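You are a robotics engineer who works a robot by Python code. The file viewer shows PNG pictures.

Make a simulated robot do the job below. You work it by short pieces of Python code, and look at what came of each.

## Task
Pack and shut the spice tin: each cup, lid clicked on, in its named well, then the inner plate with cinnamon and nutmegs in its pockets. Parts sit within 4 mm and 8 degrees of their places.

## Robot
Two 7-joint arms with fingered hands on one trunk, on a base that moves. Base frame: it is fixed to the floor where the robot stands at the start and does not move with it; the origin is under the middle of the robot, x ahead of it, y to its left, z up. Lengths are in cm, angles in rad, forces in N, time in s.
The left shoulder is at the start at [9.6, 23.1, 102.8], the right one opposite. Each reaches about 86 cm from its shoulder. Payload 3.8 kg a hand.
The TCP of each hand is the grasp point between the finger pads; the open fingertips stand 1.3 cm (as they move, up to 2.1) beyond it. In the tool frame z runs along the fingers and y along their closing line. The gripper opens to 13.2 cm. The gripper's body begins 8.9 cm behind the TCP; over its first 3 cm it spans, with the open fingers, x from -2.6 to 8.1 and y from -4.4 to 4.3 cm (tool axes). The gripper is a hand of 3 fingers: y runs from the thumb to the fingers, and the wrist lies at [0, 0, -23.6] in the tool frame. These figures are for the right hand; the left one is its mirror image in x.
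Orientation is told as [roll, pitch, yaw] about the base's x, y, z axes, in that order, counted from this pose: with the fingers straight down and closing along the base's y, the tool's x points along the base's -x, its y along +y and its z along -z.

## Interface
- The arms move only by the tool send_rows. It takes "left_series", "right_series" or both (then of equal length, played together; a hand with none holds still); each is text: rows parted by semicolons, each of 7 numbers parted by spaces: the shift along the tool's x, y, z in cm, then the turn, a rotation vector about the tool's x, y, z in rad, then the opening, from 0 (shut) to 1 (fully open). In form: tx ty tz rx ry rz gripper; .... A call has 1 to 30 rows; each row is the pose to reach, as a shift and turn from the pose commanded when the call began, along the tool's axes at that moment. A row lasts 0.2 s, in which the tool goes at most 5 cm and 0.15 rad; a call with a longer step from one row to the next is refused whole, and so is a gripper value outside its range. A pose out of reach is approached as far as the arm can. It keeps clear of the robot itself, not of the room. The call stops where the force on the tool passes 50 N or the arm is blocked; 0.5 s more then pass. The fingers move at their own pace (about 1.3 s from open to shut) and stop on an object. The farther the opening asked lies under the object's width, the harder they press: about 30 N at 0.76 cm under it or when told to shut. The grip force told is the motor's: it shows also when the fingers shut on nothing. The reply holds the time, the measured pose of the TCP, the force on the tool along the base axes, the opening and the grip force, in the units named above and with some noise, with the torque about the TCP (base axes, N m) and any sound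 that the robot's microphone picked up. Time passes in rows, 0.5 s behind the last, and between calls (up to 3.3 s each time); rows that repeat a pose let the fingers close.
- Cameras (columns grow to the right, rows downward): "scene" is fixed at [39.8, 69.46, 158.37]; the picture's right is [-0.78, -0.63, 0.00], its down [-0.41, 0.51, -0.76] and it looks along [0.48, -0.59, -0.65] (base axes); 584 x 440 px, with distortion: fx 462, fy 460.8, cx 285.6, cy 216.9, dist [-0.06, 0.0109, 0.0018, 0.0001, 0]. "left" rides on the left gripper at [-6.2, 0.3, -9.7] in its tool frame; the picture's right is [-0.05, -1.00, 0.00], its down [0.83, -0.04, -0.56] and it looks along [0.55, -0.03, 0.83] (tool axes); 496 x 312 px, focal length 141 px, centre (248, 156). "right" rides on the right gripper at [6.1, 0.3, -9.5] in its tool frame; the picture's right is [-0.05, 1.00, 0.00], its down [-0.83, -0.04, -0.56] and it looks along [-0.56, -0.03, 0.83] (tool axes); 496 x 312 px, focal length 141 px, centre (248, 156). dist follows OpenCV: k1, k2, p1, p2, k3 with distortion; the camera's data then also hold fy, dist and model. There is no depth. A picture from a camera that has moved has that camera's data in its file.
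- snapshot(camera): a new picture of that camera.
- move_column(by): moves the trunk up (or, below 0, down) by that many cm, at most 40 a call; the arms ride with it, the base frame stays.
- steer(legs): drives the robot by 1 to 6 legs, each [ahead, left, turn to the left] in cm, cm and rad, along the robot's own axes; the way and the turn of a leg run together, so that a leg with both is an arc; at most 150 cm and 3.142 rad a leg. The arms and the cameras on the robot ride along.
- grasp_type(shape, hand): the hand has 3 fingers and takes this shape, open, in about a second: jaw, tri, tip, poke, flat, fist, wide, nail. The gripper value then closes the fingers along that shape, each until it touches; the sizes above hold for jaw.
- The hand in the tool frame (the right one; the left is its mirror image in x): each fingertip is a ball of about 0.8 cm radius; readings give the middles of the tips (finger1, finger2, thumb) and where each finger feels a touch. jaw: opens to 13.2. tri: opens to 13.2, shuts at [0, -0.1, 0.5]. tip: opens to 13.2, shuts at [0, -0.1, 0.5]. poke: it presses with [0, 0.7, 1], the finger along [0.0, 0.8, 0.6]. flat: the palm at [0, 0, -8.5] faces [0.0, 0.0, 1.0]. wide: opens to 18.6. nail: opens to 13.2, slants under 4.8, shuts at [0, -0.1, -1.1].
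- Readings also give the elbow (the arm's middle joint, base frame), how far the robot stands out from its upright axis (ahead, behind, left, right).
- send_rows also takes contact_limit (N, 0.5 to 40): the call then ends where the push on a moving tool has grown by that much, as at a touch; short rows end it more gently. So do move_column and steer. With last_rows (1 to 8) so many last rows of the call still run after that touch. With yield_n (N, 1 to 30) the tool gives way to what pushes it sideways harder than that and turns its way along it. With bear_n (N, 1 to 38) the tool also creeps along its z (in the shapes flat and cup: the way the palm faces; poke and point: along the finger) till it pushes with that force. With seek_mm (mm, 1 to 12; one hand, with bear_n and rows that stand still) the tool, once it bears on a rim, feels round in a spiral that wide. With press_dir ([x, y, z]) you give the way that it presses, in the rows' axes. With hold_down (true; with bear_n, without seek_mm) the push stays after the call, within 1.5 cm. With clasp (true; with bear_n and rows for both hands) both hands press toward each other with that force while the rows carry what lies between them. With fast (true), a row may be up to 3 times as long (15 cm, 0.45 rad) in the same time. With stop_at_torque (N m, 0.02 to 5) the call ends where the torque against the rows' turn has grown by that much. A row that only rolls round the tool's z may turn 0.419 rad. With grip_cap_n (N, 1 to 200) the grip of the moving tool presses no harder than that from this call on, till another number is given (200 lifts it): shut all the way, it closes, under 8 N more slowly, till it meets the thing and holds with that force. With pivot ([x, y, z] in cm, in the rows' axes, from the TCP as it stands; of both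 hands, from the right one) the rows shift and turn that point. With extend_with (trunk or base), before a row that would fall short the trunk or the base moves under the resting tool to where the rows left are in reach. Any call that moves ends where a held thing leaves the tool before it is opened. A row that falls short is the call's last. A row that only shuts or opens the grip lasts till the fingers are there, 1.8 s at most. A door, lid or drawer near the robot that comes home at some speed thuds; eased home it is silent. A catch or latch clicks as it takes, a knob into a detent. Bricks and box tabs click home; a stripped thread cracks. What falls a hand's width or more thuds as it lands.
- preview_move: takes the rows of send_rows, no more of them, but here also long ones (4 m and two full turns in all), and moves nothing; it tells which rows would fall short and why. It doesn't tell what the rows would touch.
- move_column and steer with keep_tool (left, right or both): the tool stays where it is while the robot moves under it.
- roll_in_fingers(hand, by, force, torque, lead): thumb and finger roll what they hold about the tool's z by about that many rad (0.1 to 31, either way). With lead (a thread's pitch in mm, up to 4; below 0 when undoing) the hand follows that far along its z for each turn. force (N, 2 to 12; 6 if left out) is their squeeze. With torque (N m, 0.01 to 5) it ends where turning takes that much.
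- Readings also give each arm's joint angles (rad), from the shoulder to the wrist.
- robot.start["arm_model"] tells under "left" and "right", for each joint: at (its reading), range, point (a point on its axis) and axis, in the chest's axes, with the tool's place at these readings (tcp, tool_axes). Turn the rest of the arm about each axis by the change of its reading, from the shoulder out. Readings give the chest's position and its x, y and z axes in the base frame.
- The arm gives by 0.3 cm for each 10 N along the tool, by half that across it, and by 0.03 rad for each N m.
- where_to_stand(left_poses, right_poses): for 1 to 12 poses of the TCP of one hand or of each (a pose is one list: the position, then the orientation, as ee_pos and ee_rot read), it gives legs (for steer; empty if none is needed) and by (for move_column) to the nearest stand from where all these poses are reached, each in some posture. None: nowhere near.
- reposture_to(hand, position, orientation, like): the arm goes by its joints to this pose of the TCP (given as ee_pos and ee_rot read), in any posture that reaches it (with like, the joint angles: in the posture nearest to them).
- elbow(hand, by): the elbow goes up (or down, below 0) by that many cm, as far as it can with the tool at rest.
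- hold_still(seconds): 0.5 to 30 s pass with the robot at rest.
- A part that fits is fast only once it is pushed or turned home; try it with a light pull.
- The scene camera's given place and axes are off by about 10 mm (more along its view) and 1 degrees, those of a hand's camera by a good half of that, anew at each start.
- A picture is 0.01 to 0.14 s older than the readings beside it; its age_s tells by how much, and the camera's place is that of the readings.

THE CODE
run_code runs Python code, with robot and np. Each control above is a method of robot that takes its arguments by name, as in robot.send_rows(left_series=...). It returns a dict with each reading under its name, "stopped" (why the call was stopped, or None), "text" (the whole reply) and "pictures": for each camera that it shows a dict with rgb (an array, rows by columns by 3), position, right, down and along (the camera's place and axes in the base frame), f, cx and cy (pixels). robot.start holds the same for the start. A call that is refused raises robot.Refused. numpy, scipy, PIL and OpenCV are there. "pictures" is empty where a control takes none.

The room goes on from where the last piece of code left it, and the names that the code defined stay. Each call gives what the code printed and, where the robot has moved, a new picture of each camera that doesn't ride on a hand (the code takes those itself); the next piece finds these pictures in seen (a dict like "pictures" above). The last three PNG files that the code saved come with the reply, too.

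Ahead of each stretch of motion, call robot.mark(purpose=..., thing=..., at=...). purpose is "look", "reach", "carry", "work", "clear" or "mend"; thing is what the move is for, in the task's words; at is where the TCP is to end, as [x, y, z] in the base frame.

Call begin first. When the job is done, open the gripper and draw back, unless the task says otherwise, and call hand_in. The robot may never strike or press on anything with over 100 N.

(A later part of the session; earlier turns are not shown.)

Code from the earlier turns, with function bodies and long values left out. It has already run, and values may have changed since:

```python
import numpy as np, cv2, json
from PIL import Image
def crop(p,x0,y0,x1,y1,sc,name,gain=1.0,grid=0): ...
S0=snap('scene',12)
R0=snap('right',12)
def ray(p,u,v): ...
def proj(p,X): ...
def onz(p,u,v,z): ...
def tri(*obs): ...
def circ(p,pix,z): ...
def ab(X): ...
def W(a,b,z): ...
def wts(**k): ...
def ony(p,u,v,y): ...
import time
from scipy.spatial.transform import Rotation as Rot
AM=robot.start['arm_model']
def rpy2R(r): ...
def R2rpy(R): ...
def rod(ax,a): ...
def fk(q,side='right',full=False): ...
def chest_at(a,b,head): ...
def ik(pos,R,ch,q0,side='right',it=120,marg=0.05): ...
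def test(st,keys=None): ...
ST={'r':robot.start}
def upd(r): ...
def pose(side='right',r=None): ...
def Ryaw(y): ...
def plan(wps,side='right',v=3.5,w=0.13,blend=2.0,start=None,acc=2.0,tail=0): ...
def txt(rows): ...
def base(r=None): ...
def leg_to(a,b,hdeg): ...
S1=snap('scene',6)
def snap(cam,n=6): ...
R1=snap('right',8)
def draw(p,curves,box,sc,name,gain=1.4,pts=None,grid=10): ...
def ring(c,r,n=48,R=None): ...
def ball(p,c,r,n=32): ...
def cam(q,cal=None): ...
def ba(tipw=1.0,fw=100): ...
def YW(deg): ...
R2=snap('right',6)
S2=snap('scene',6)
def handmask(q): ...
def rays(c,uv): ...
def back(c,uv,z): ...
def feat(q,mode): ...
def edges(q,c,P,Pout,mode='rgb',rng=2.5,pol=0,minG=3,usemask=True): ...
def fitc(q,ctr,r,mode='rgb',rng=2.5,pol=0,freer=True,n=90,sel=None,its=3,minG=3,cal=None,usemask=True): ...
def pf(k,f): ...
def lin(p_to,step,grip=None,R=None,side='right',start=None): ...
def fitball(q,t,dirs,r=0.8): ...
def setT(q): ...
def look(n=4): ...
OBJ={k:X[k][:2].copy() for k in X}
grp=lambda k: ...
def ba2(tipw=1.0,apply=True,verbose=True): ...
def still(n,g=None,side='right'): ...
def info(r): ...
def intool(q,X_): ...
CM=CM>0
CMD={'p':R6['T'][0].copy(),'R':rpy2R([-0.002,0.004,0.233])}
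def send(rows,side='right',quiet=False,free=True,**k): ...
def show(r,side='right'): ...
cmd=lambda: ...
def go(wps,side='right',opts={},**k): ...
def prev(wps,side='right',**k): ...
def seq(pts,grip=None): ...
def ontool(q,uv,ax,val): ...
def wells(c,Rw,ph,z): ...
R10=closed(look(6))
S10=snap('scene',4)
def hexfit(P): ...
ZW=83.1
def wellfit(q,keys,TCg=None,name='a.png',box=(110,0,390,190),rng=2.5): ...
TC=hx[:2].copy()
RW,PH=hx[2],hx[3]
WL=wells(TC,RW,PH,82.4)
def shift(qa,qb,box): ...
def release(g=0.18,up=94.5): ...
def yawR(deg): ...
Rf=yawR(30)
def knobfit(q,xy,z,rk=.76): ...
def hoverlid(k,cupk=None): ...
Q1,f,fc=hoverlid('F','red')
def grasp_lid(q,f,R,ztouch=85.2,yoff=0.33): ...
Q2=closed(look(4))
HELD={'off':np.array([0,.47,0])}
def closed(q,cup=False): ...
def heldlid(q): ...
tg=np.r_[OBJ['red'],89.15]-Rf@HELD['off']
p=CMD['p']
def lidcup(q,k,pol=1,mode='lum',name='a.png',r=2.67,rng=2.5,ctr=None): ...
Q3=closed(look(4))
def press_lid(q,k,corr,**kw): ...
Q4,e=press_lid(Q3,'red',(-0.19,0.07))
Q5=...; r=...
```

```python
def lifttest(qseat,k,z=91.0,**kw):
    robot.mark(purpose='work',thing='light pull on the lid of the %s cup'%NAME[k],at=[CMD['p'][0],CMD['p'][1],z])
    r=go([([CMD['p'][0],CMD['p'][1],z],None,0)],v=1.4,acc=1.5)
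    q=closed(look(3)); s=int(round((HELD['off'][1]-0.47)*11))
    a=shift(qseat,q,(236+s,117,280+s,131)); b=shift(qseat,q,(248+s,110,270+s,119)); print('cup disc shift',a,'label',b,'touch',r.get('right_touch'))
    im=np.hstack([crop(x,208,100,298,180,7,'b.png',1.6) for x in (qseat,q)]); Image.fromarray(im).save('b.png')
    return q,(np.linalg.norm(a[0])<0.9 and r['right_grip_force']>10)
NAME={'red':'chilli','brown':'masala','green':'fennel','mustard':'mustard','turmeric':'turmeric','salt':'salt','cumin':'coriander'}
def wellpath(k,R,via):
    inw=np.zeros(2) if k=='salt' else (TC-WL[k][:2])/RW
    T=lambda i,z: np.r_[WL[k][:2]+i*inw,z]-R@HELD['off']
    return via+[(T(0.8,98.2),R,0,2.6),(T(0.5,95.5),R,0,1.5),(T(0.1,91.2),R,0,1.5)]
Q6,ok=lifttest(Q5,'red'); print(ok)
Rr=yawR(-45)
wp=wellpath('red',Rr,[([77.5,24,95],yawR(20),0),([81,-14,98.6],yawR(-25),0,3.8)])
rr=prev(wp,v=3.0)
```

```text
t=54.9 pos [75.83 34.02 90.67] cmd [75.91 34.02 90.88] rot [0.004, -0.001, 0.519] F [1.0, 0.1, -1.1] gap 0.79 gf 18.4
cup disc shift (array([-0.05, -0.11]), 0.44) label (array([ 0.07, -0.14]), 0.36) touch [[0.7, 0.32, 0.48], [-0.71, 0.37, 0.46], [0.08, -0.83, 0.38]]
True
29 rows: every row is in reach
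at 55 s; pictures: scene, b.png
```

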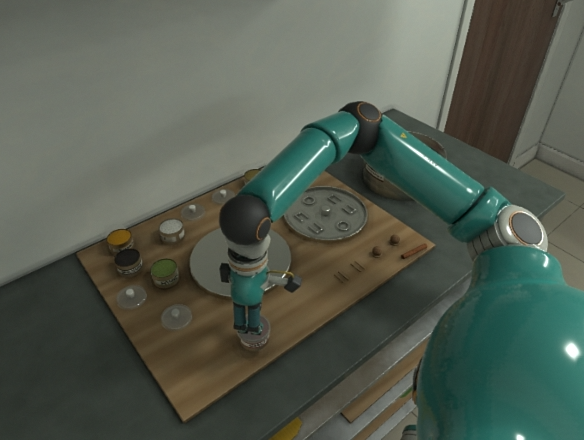

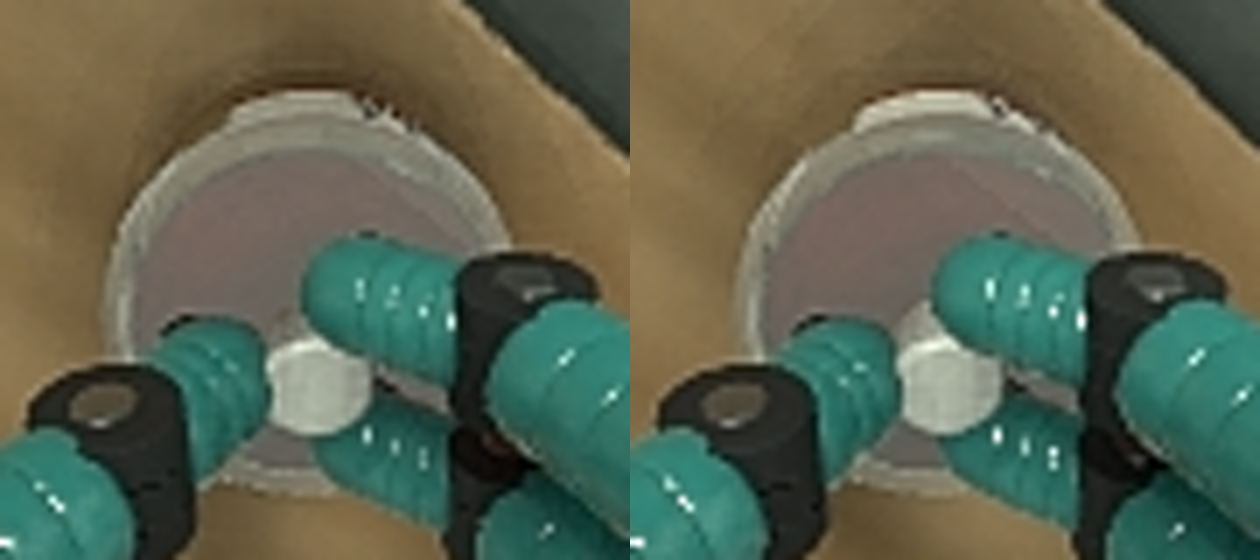

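```python
FILLED=['brown']
def wellT(k,R,i,z):
    inw=np.zeros(2) if k=='salt' else (TC-WL[k][:2])/RW
    return np.r_[WL[k][:2]+i*inw,z]-R@HELD['off']
def tinpose(q,k,name='a.png',box=(100,0,400,200)):
    """shift of the tin in this picture's frame against the model"""
    closed(q,True); c=cam(q); m=q['mask'].astype(np.uint8)
    for j in FILLED:
        P=np.vstack([ring(np.r_[WL[j][:2],86.2],3.15,24),ring(np.r_[WL[j][:2],82.6],2.9,24)]); dep=(P-c['position'])@c['along']
        if dep.min()>1: cv2.fillConvexPoly(m,cv2.convexHull(np.clip(proj(c,P),-2000,2000).astype(np.int32)),1)
    m0=q['mask']; q['mask']=m>0; D=[];Wt=[]; cur=[]
    def seen(P,uv):
        o=c['position']; t=(90.65-o[2])/(P[:,2]-o[2]); Xr=o+(P-o)*t[:,None]; return np.linalg.norm(Xr[:,:2]-TC,axis=1)<10.2
    for j in WL:
        if j in FILLED or j==k: continue
        if (np.r_[WL[j][:2],ZW]-c['position'])@c['along']<3: continue
        f=fitc(q,np.r_[WL[j][:2],ZW],2.93,'ridge',2.5,n=120,minG=1.5,its=4,freer=False,sel=seen)
        if f and f['n']>45: D.append(f['c'][:2]-WL[j][:2]); Wt.append((j,f['n'])); cur.append(f['e'])
    q['mask']=m0
    ft=fitc(q,[*TC,90.65],10.58,'ridge',3,n=360,freer=False)
    dr=None if ft is None else ft['c'][:2]-TC
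    if ft: cur.append(ft['e'])
    for j in FILLED:
        uv=proj(c,np.r_[WL[j][:2],87.5])[0]
        if (np.r_[WL[j][:2],87.5]-c['position'])@c['along']>3 and 15<uv[0]<480 and 15<uv[1]<200 and not m0[int(uv[1]),int(uv[0])]:
            f=fitc(q,np.r_[WL[j][:2],87.5],.76,'lum',3,pol=-1,freer=False,its=4)
            if f: print('  knob',j,f['c'][:2]-WL[j][:2],f['n']); cur.append(f['e'])
    print('  wells',[(w,d.round(2).tolist()) for w,d in zip(Wt,D)],'rim',dr,None if ft is None else ft['n'])
    al=D+([dr] if ft and ft['n']>60 else []); d=np.median(al,0) if al else np.zeros(2)
    draw(c,cur+[ring([*(WL[k][:2]+d),ZW],2.93,40)],box,4,name,1.7)
    p,Rt=q['T']; cupb=p+Rt@(HELD['off']+[0,0,5.4]); e=WL[k][:2]+d-cupb[:2]; print('  tin shift',d,'to go',e,'T',p); return e,d
robot.mark(purpose='carry',thing='chilli cup to its well',at=[*wellT('red',Rr,0,87.7)])
r=go([([77.5,24,95],yawR(20),0),([81,-14,98.6],yawR(-25),0,3.8),(wellT('red',Rr,1.2,98.4),Rr,0,3),(wellT('red',Rr,0.6,97.2),Rr,0,1.0)],v=3.0); print(r['right_joint angles'])
Q7=look(3); e,d=tinpose(Q7,'red','b.png')
if r['stopped'] is None and np.linalg.norm(e)<1.0 and r['right_grip_force']>10:
    inw=(TC-WL['red'][:2])/RW
    t=np.r_[CMD['p'][:2]+e+0.1*inw,91.1]
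    r=go([(t,Rr,0)],v=1.6); Q8=look(3); e,d=tinpose(Q8,'red')
```

```text
t=60.2 pos [ 85.07 -36.75  96.79] cmd [ 85.05 -36.71  96.95] rot [0.004, 0.002, -0.783] F [0.6, -0.7, -0.7] gap 0.74 gf 18.3
[2.372, 1.984, -1.545, 1.079, 1.651, -1.916, -0.958]
  knob brown [-0.16 -0.06] 86
  wells [(('cumin', 99), [-0.17, -0.02]), (('mustard', 55), [-0.09, -0.1]), (('green', 118), [-0.09, -0.11]), (('turmeric', 110), [-0.02, -0.12]), (('salt', 102), [-0.03, -0.13])] rim [ 0.02 -0.11] 150
  tin shift [-0.06 -0.11] to go [ 0.31 -0.49] T [ 85.02 -36.75  96.81]
t=61.9 pos [ 85.32 -37.15  90.98] cmd [ 85.3  -37.14  91.06] rot [0.004, 0.0, -0.783] F [0.5, 0.1, -1.1] gap 0.74 gf 18.3
  knob brown [-0.09  0.02] 69
  wells [(('cumin', 71), [-0.02, 0.06]), (('green', 69), [-0.04, -0.1]), (('turmeric', 118), [0.03, -0.08]), (('salt', 79), [-0.09, -0.0])] rim [ 0.1  -0.11] 138
  tin shift [-0.02 -0.08] to go [ 0.05 -0.1 ] T [ 85.31 -37.12  90.98]
at 62 s; pictures: scene, b.png, a.png
```

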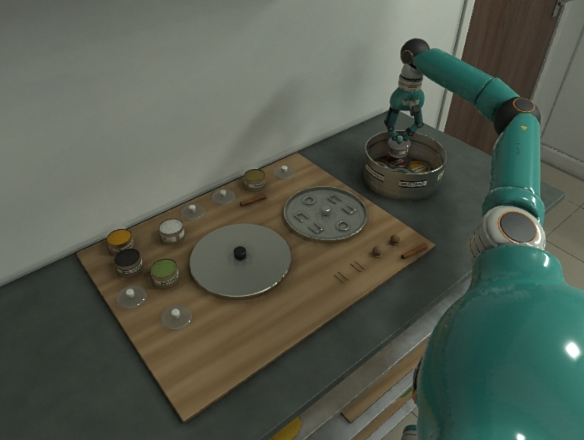

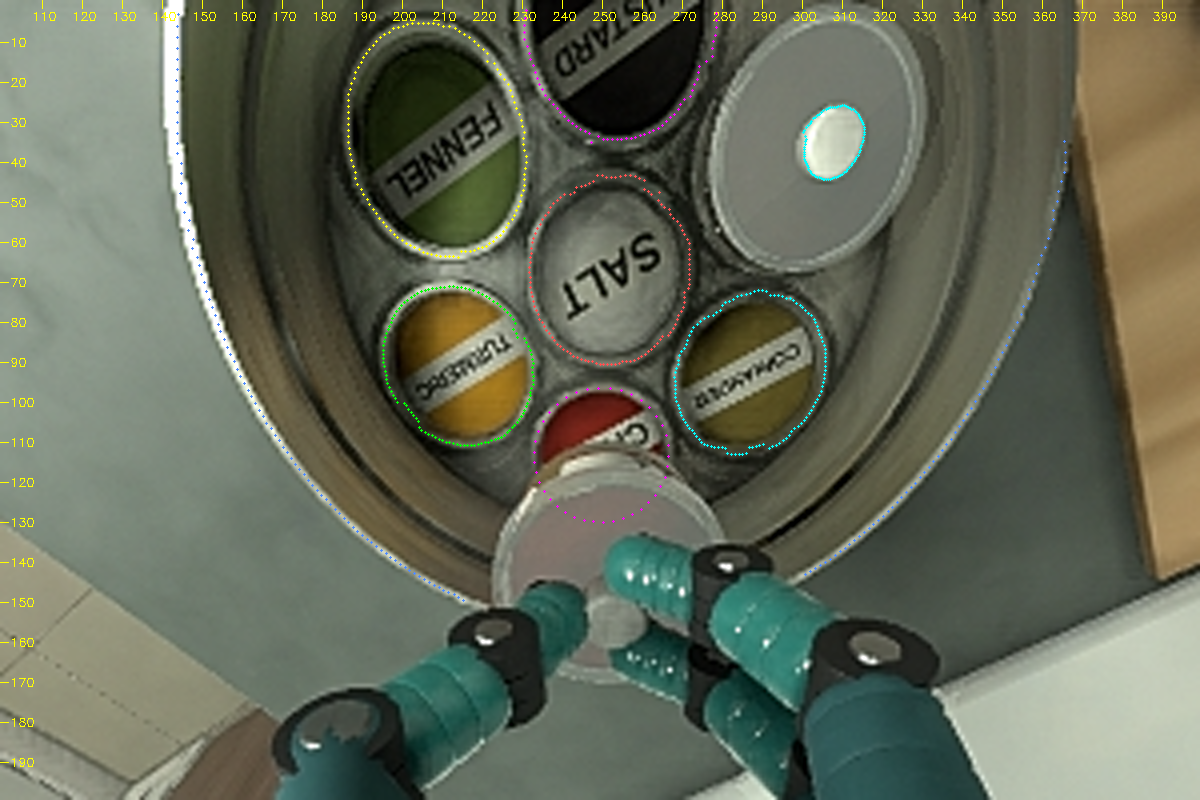

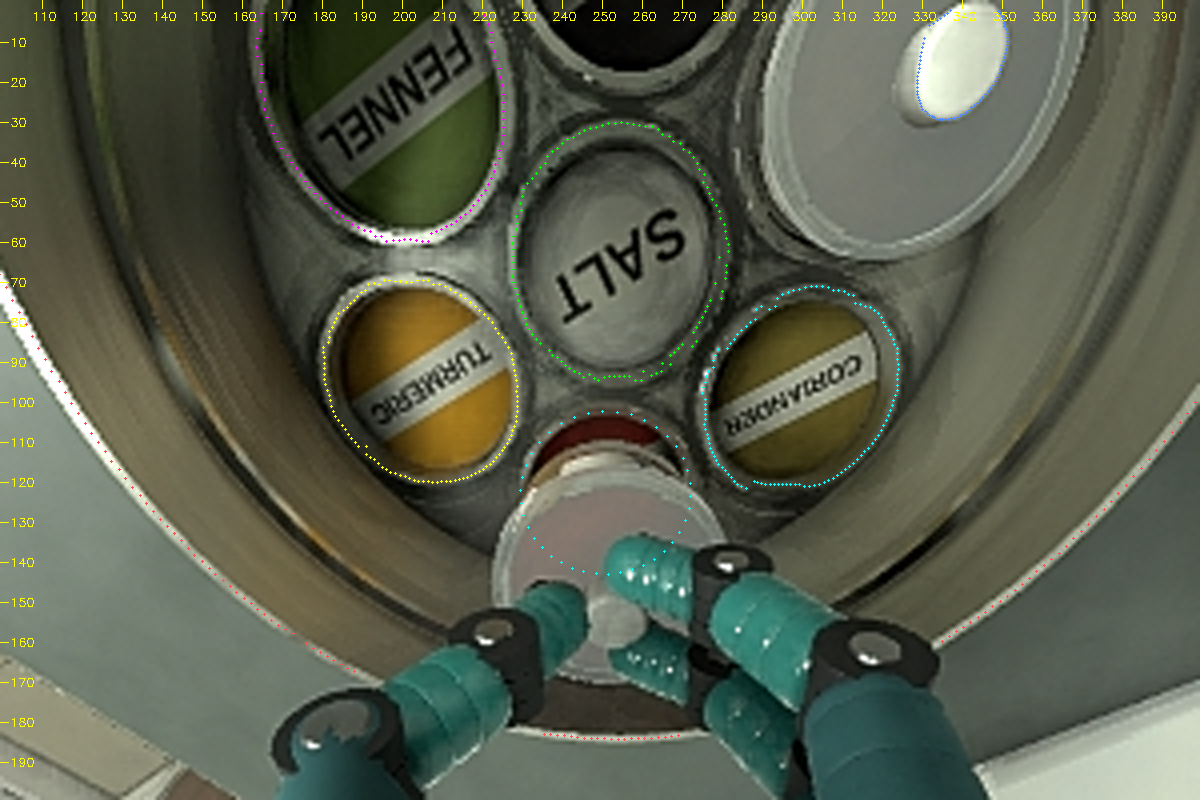

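```python
def seat(k,e,q):
    c=CMD['p']+np.r_[e,0]; dz=CMD['p'][2]-q['T'][0][2]
    r=send(seq([([c[0],c[1],88.9+dz],None,0.45),([c[0],c[1],87.2+dz],None,0.13)]),contact_limit=3)
    q2=look(3); tinpose(q2,k); z=q2['T'][0][2]; print('seat z',z); return z<87.95 and r['stopped'] is not None
def letgo(k,up=94.3):
    robot.mark(purpose='clear',thing='%s cup in its well'%NAME[k],at=[CMD['p'][0],CMD['p'][1],up])
    r=send(still(1,0.18),quiet=True); c=CMD['p'].copy(); r=go([([c[0],c[1],up],None,0.18)],v=2.5,acc=1.5); FILLED.append(k)
    q=look(3); cur=[]
    for j in FILLED:
        uv=proj(cam(q),np.r_[WL[j][:2],87.5])[0]
        if 12<uv[0]<484 and 10<uv[1]<200:
            f=fitc(q,np.r_[WL[j][:2],87.5],.76,'lum',3,pol=-1,freer=False,usemask=False,its=4)
            if f: print('  knob',j,f['c'][:2]-WL[j][:2],f['n']); cur.append(f['e'])
    draw(cam(q),cur,(100,0,400,200),4,'b.png',1.6); return q
if seat('red',e,Q8): Q9=letgo('red')
```

```text
t=66.0 pos [ 85.25 -37.19  87.57] cmd [ 85.35 -37.24  87.57] rot [0.004, 0.0, -0.783] F [-0.4, 0.7, 0.8] gap 0.74 gf 18.4
   | stopped in row 18 (right hand): the force on the tool changed by as much as was asked; the commanded pose now lies on the row's line, as far along as the tool got
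  wells [(('cumin', 87), [-0.0, -0.03]), (('green', 58), [-0.12, -0.05]), (('turmeric', 94), [0.01, -0.08]), (('salt', 74), [-0.15, 0.06])] rim [ 0.06 -0.09] 138
  tin shift [-0.   -0.05] to go [ 0.22 -0.01] T [ 85.16 -37.18  87.64]
seat z 87.64492408139184
t=68.8 pos [ 85.19 -37.3   94.23] cmd [ 85.29 -37.26  94.28] rot [0.003, -0.001, -0.785] F [0.7, -0.7, -1.4] gap 2.38 gf 0.1
  knob brown [-0.22 -0.  ] 83
  knob red [-0.12  0.1 ] 90
at 69 s; pictures: scene, a.png, b.png
```

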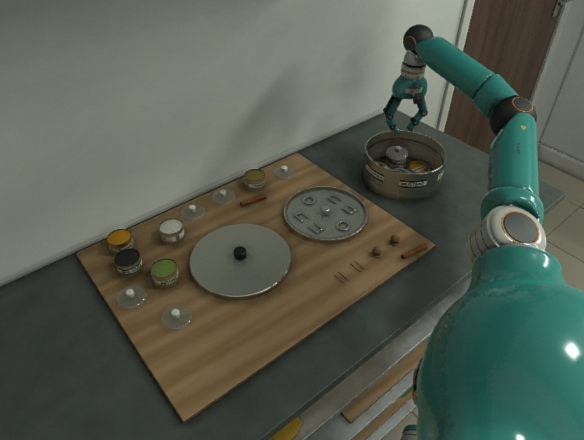

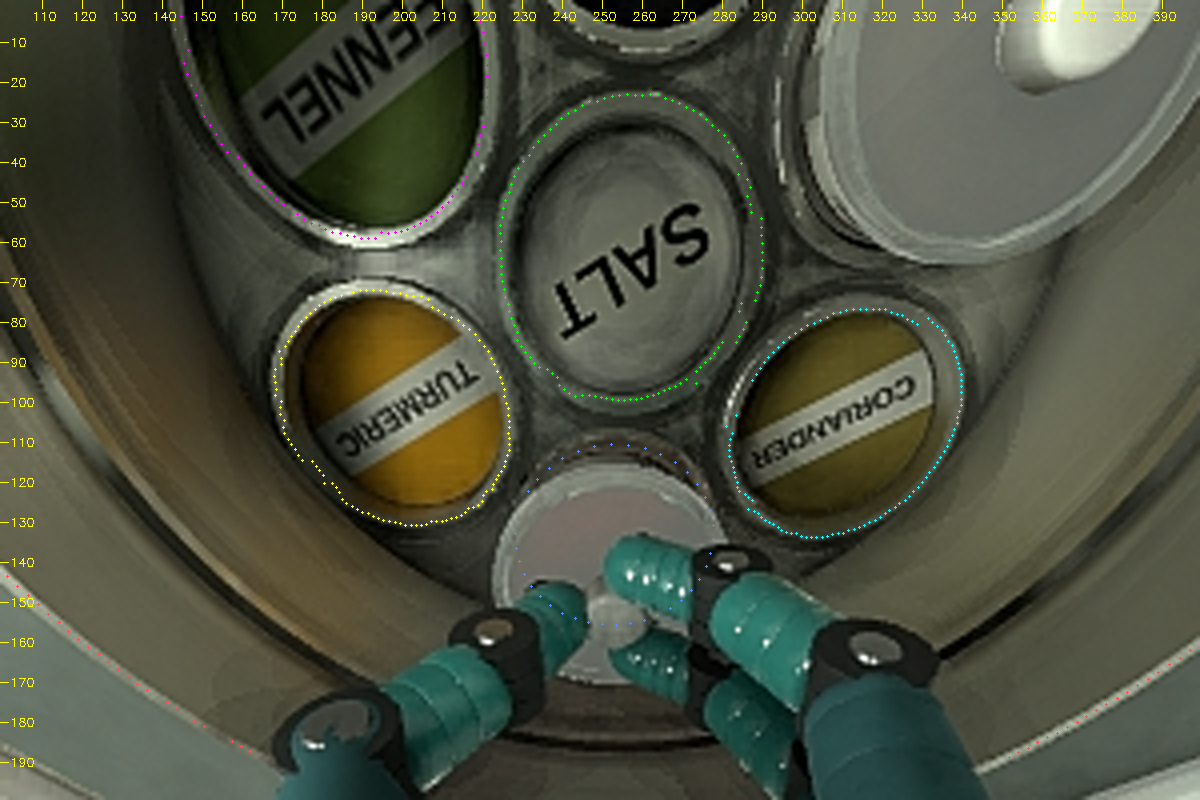

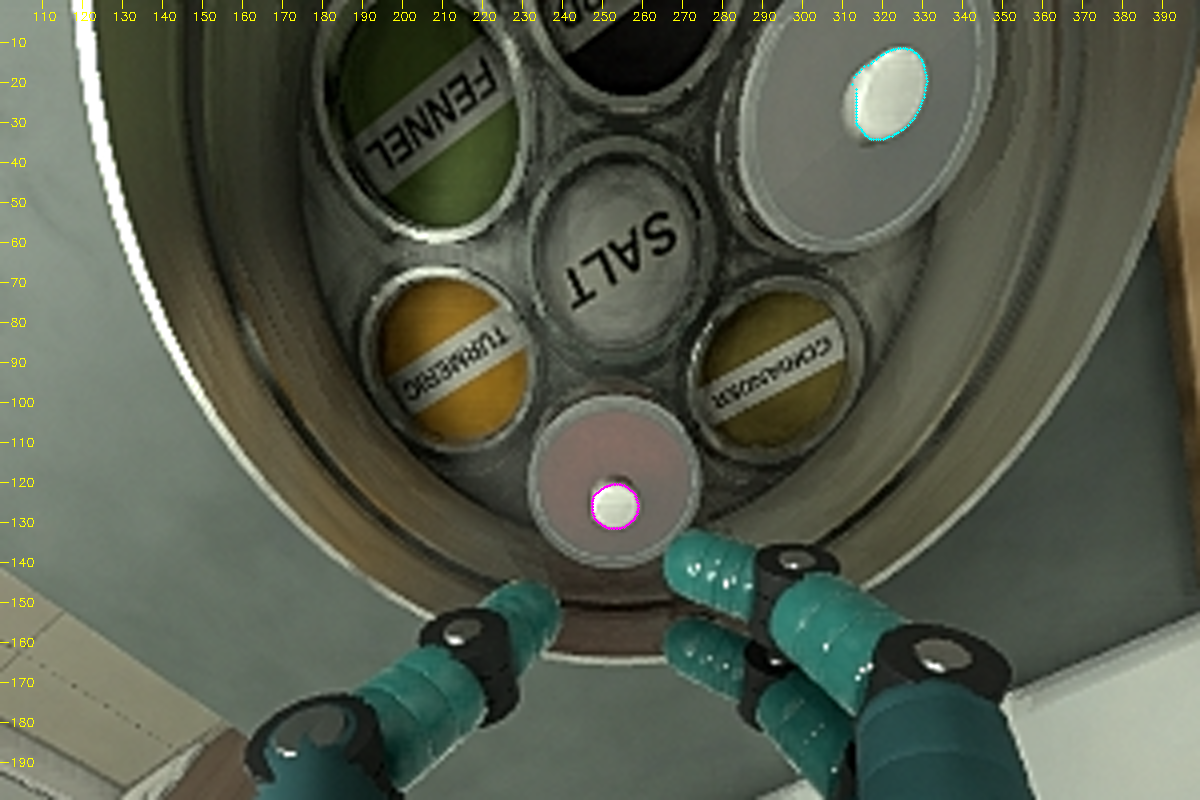

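```python
S11=snap('scene',6)
crop(S11,360,20,470,150,10,'a.png',1.4,10)
crop(S0,60,130,340,290,5,'b.png',1.5,10)
crop(R10,100,100,260,270,8,'c.png',1.4,10)
for k in ['A','B','C','D','E','cumin','salt','turmeric','mustard','green','FR','NR','NL']: print(k,ab(OBJ[k]),end=' ')
print(pose())
```

```text
A [106.65   9.97] B [108.14  28.87] C [107.92  38.13] D [92.52 61.86] E [82.18 57.16] cumin [107.23  19.52] salt [103.21  46.26] turmeric [107.76  57.16] mustard [100.39  58.48] green [92.67 53.72] FR [112.56   0.27] NR [62.68  0.69] NL [63.07 66.71] (array([ 85.19, -37.3 ,  94.23]), array([[-0.71,  0.71,  0.  ],
       [ 0.71,  0.71,  0.  ],
       [-0.  ,  0.  , -1.  ]]))
at 69 s; pictures: a.png, b.png, c.png
```

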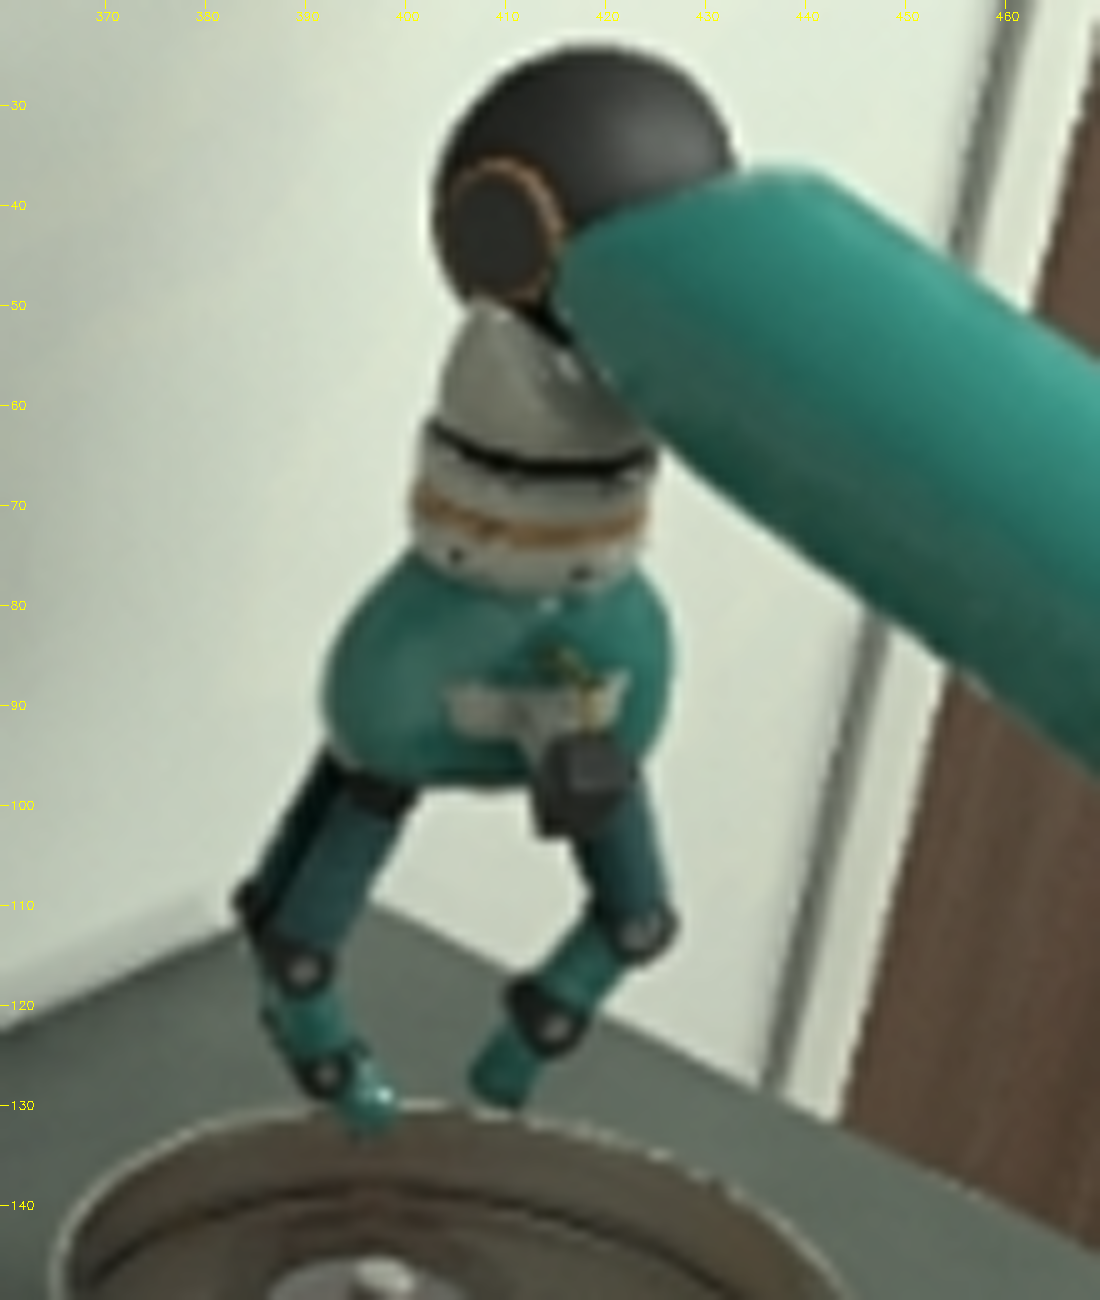

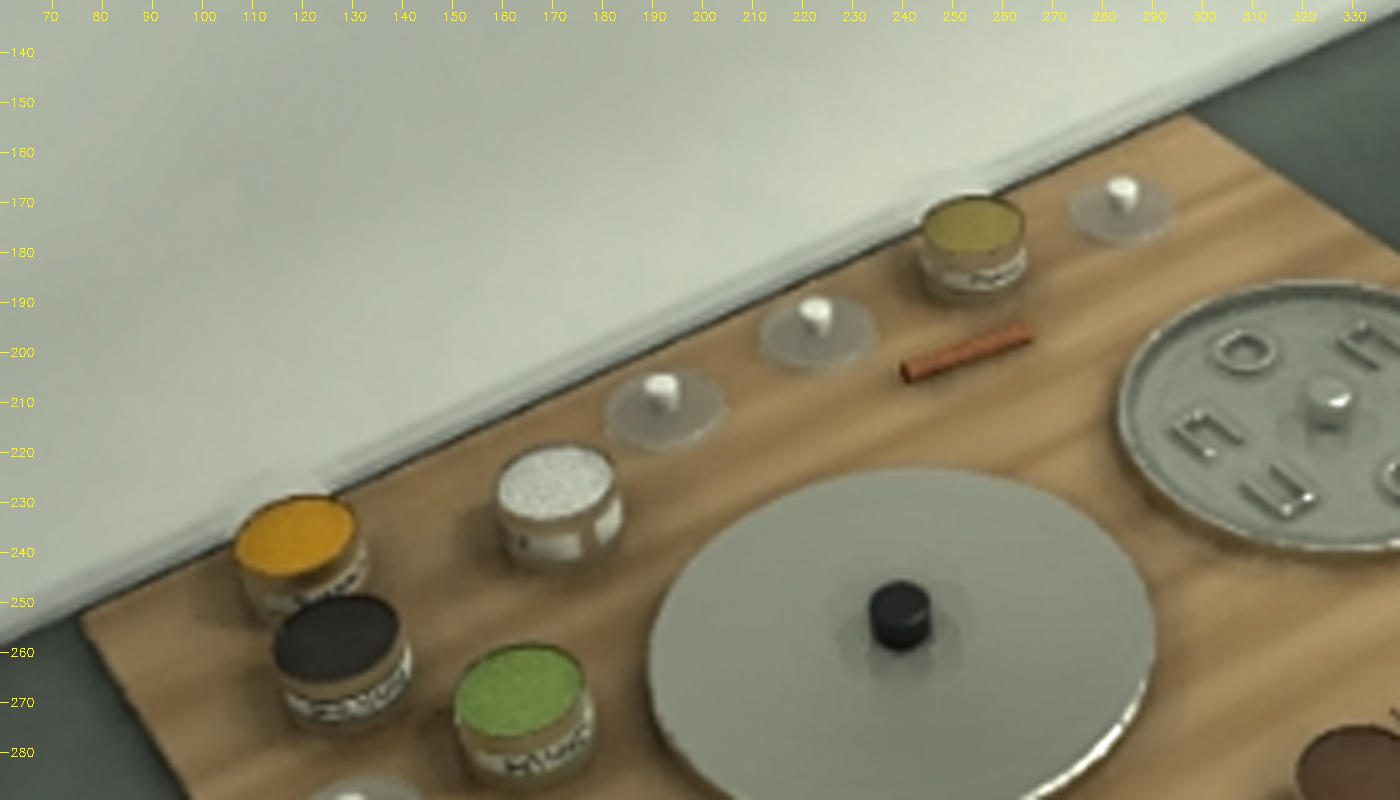

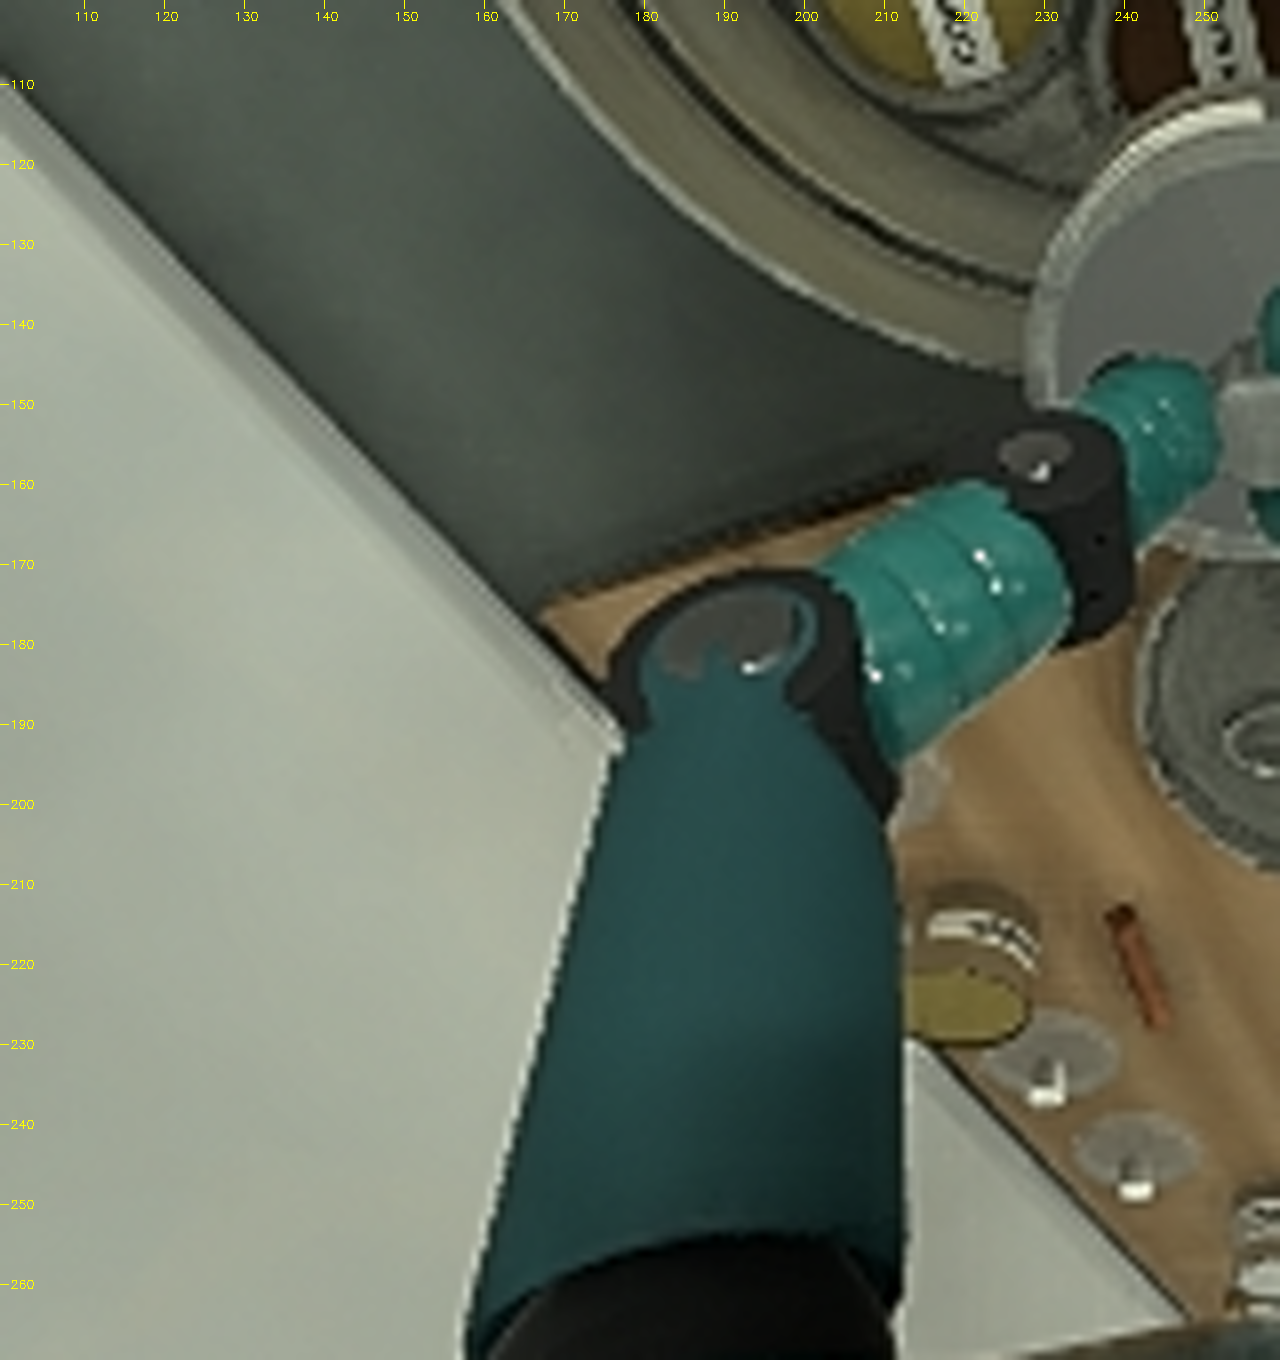

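```python
crop(R0,0,100,200,290,7,'a.png',1.5,10)
crop(S11,440,0,584,230,6,'b.png',1.6,10)
crop(Q7,0,100,496,312,3,'c.png',1.5,10)
print('back edge',[ab(back(cam(q),[uv],82.1)[0]) for q,uv in [(R10,(110,118.3)),(R10,(160,170.5)),(S0,(60,258)),(S0,(330,138.5)),(R0,(197,223.5)),(R1,(60,149.5)),(R1,(310,217))]])
```

```text
back edge [array([113.92, -15.69]), array([113.86,  -1.35]), array([114.62,  69.58]), array([112.79, -13.36]), array([114.06, -23.34]), array([114.03, -24.79]), array([114.98,  83.42])]
at 69 s; pictures: a.png, b.png, c.png
```

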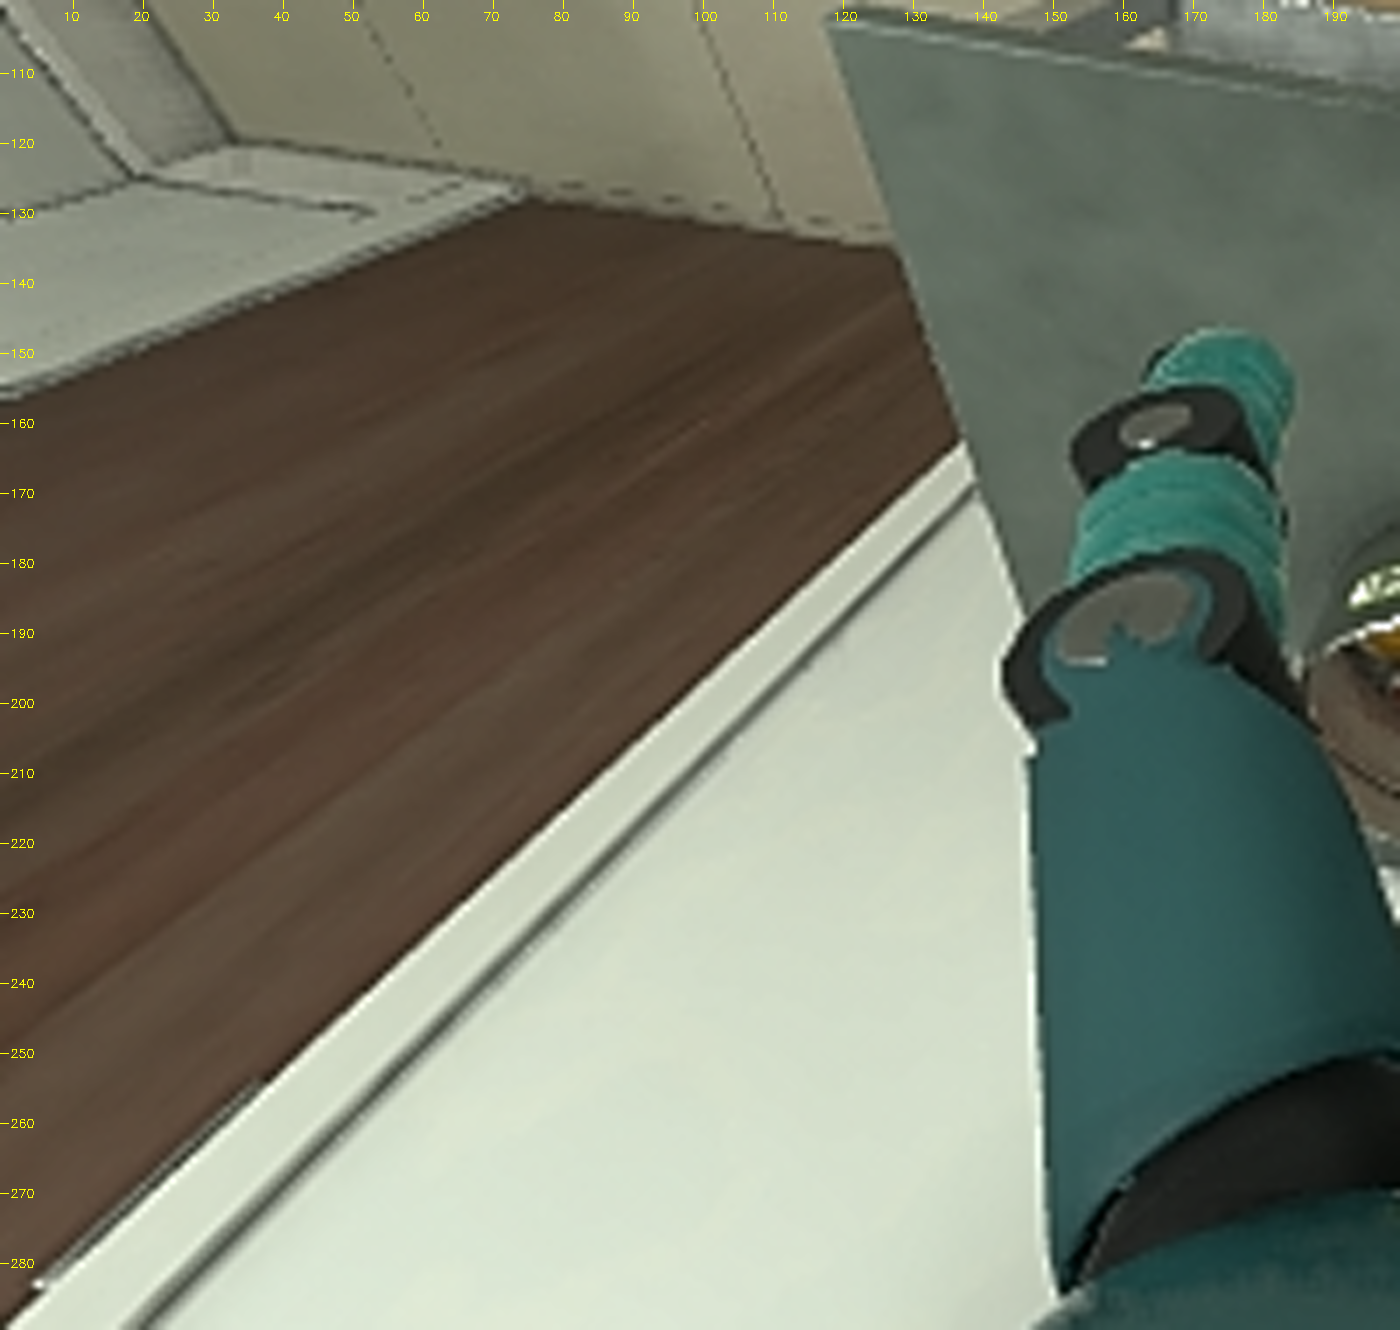

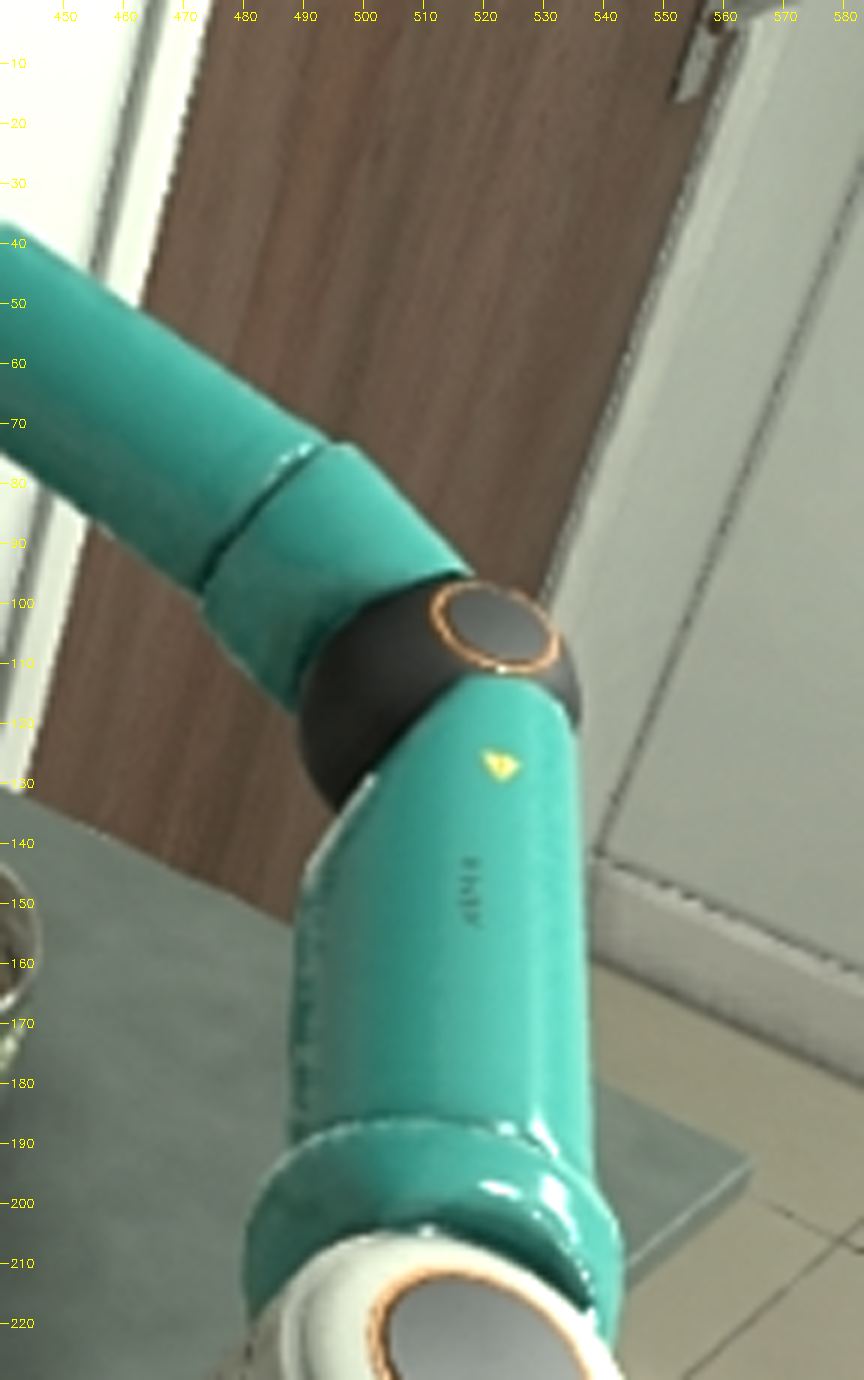

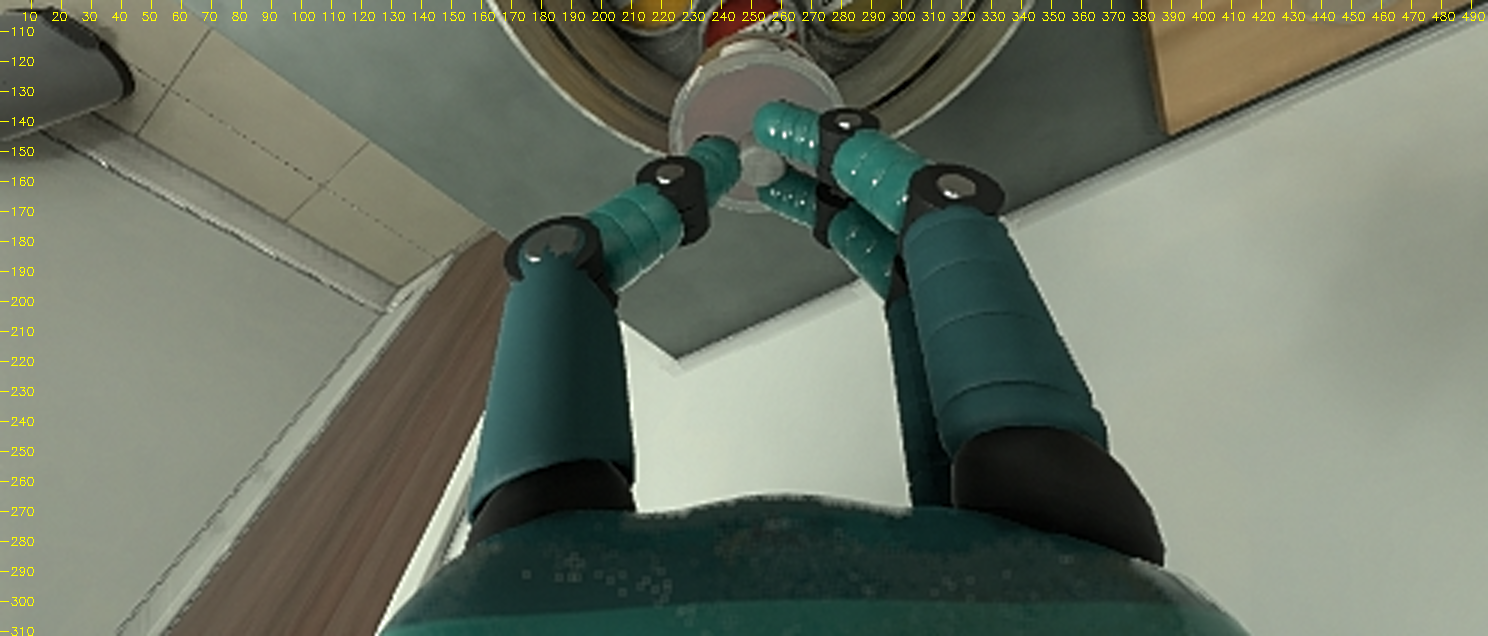

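```python
print('floor line R0',[ab(back(cam(R0),[uv],0)[0]) for uv in [(33,119.5),(60,124),(76,127.5),(127,135)]])
print('floor line Q7',[ab(back(cam(Q7),[uv],0)[0]) for uv in [(132.5,195),(148,184.5),(163,176)]])
print('corner floor S',ab(back(cam(S11),[(536,158.5)],0)[0]))
Xc,e=tri((cam(R0),18.5,125),(cam(Q7),127,203.5),(cam(S11),539,141.5)); print('corner top of skirting',ab(Xc),Xc[2],e)
def vline(obs):
    A=[];b=[]
    for q,uv in obs:
        c=cam(q); d=rays(c,[uv])[0][:2]; n=np.array([-d[1],d[0]])/np.linalg.norm(d); A.append(n); b.append(n@c['position'][:2])
    x=np.linalg.lstsq(np.array(A),np.array(b),rcond=None)[0]; return ab(x),np.array(A)@x-b
print('frame outer',vline([(R0,(138.5,169.5)),(R0,(20,289)),(S11,(466.5,0)),(S11,(437,128))]))
print('door edge',vline([(R0,(137,162.5)),(R0,(36,254.5)),(S11,(475,0)),(S11,(443.5,131)),(Q7,(161,236)),(Q7,(125,311))]))
# box on the back of the hand
def tooltri(obs):
    A=np.zeros((3,3));b=np.zeros(3)
    for q,T,uv in obs:
        c=cam(q); p,Rt=T; o=Rt.T@(c['position']-p); d=Rt.T@rays(c,[uv])[0]; d/=np.linalg.norm(d); M=np.eye(3)-np.outer(d,d); A+=M;b+=M@o
    return np.linalg.solve(A,b)
print('box centre',tooltri([(S1,R1['T'],(304,90)),(S10,R10['T'],(381.7,89)),(S2,R2['T'],(270,229))]))
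def boxpts(x0,x1,y,z0,z1): return np.array([[a_,b_,c_] for a_ in(x0,x1) for b_ in(-y,y) for c_ in(z0,z1)])
ims=[]
for q,T,bx in [(S1,R1['T'],(285,60,345,130)),(S10,R10['T'],(360,55,420,125)),(S2,R2['T'],(250,195,310,265))]:
    ims.append(draw(cam(q),[T[0]+boxpts(-5.6,-4.2,1.0,-10,-14)@T[1].T,T[0]+np.array([[0,0,-z] for z in range(0,24,2)])@T[1].T],bx,8,'a.png',1.8))
Image.fromarray(np.hstack(ims)).save('a.png')
```

```text
floor line R0 [array([ 112.34, -193.77]), array([ 113.16, -171.98]), array([ 114.57, -159.11]), array([ 115.13, -114.14])]
floor line Q7 [array([ 111.25, -193.54]), array([ 111.82, -164.43]), array([ 113.68, -141.2 ])]
corner floor S [ 110.71 -193.01]
corner top of skirting [ 112.08 -190.57] 12.409463262021498 [0.03, 0.17, 0.15]
frame outer (array([113.28, -74.65]), array([ 0.06, -0.06,  0.08, -0.09]))
door edge (array([113.59, -80.74]), array([-0.22,  0.22,  0.06, -0.07,  0.12, -0.11]))
box centre [ -3.84   0.14 -11.98]
at 69 s; pictures: a.png
```

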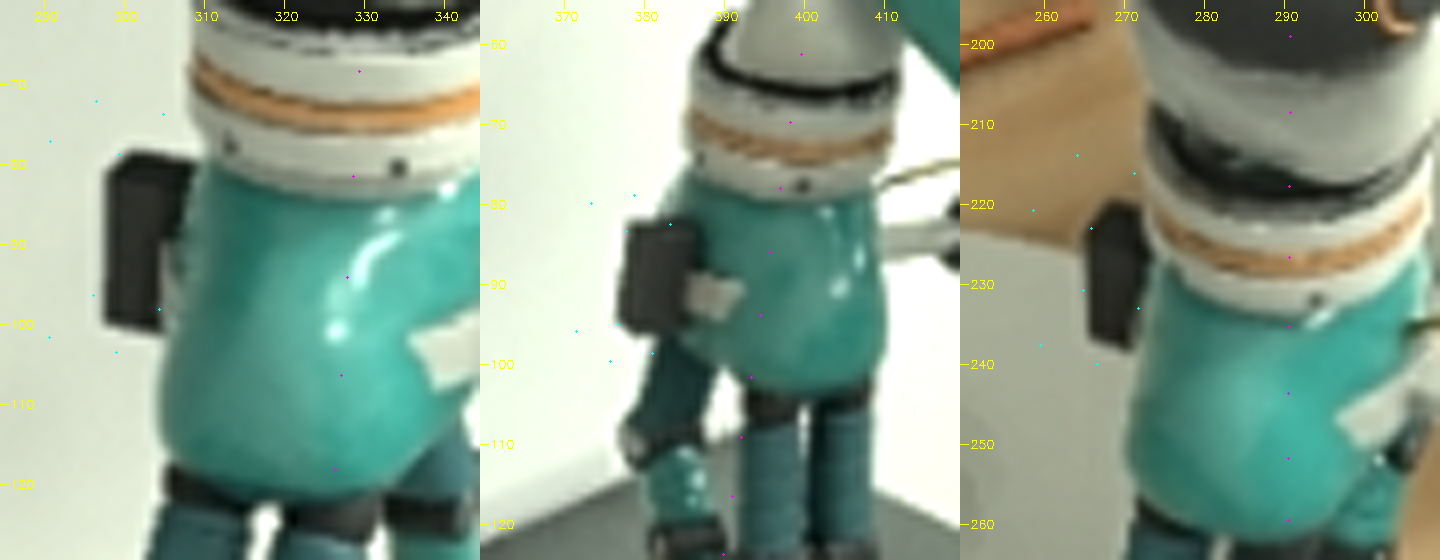

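```python
qn=np.array(ST['r']['right_joint angles'])
SH=np.array(AM['right']['point'][1])
def reach(st,pos,yawdeg,dmax=60.7):
    ch=chest_at(st[0],st[1],np.radians(st[2])); sh=ch[0]+ch[1]@SH; d=np.linalg.norm(np.array(pos)+[0,0,23.6]-sh)
    if d>dmax: return False,d
    q,e,er=ik(np.array(pos,float),yawR(yawdeg),ch,qn,it=60,marg=0.03); return (e<0.05 and er<0.003),d
WY={'cumin':10,'green':5,'mustard':-52,'turmeric':-102,'salt':-30}
PAIR={'green':'E','mustard':'D','salt':'C','turmeric':'B','cumin':'A'}
def poses(k,part):
    if part=='board': return [(np.r_[OBJ[PAIR[k]],85.2],5),(np.r_[OBJ[PAIR[k]],90],5),(np.r_[OBJ[k],90.5],5)]
    return [(np.r_[WL[k][:2],87.7],WY[k]),(np.r_[WL[k][:2],97.5],WY[k])]
t0=time.time(); MAP={}
bs=[15,19,23,27,31,35,39,43]; hs=[10,20,30,40,50,60,70]
for k in PAIR:
    print(k,'(rows heading, cols b',bs,') B=board W=well *=both')
    for h in hs:
        row=''
        for b in bs:
            B=all(reach((29,b,h),p,y)[0] for p,y in poses(k,'board')); Wl=all(reach((29,b,h),p,y)[0] for p,y in poses(k,'well'))
            row+=' '+('*' if B and Wl else 'B' if B else 'W' if Wl else '.')
        print(h,row)
print(time.time()-t0)
```

```text
green (rows heading, cols b [15, 19, 23, 27, 31, 35, 39, 43] ) B=board W=well *=both
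10  W W W W W W W W
20  W W W W W W * *
30  W . . . B B * *
40  . . B B B B B B
50  . B B B B B B B
60  B B B B B B B B
70  B B B B B B B B
mustard (rows heading, cols b [15, 19, 23, 27, 31, 35, 39, 43] ) B=board W=well *=both
10  W W W W W W W W
20  W W W W W W W W
30  W W W . . . . .
40  . . . . . . B B
50  . . . . B B B B
60  . . . B B B B B
70  . . B B B B B B
salt (rows heading, cols b [15, 19, 23, 27, 31, 35, 39, 43] ) B=board W=well *=both
10  W W W W W W W W
20  W W W W W W W W
30  W W W W W W W W
40  . . . . . B * *
50  . . B B B B B B
60  . B B B B B B B
70  B B B B B B B B
turmeric (rows heading, cols b [15, 19, 23, 27, 31, 35, 39, 43] ) B=board W=well *=both
10  W W W W W W W .
20  W W W W W W W .
30  W W W W W W W .
40  . . . . . W . .
50  . . . . . . . B
60  . . . . . . B B
70  . . . . B B B B
cumin (rows heading, cols b [15, 19, 23, 27, 31, 35, 39, 43] ) B=board W=well *=both
10  W W W W W W . .
20  W W W W W W W .
30  W W W * * * * .
40  * * * * * * * B
50  B B B B B * B B
60  B B B B B B B .
70  B B B B B B . .
14.233493328094482
at 69 s; pictures: none, as the robot has not moved
```

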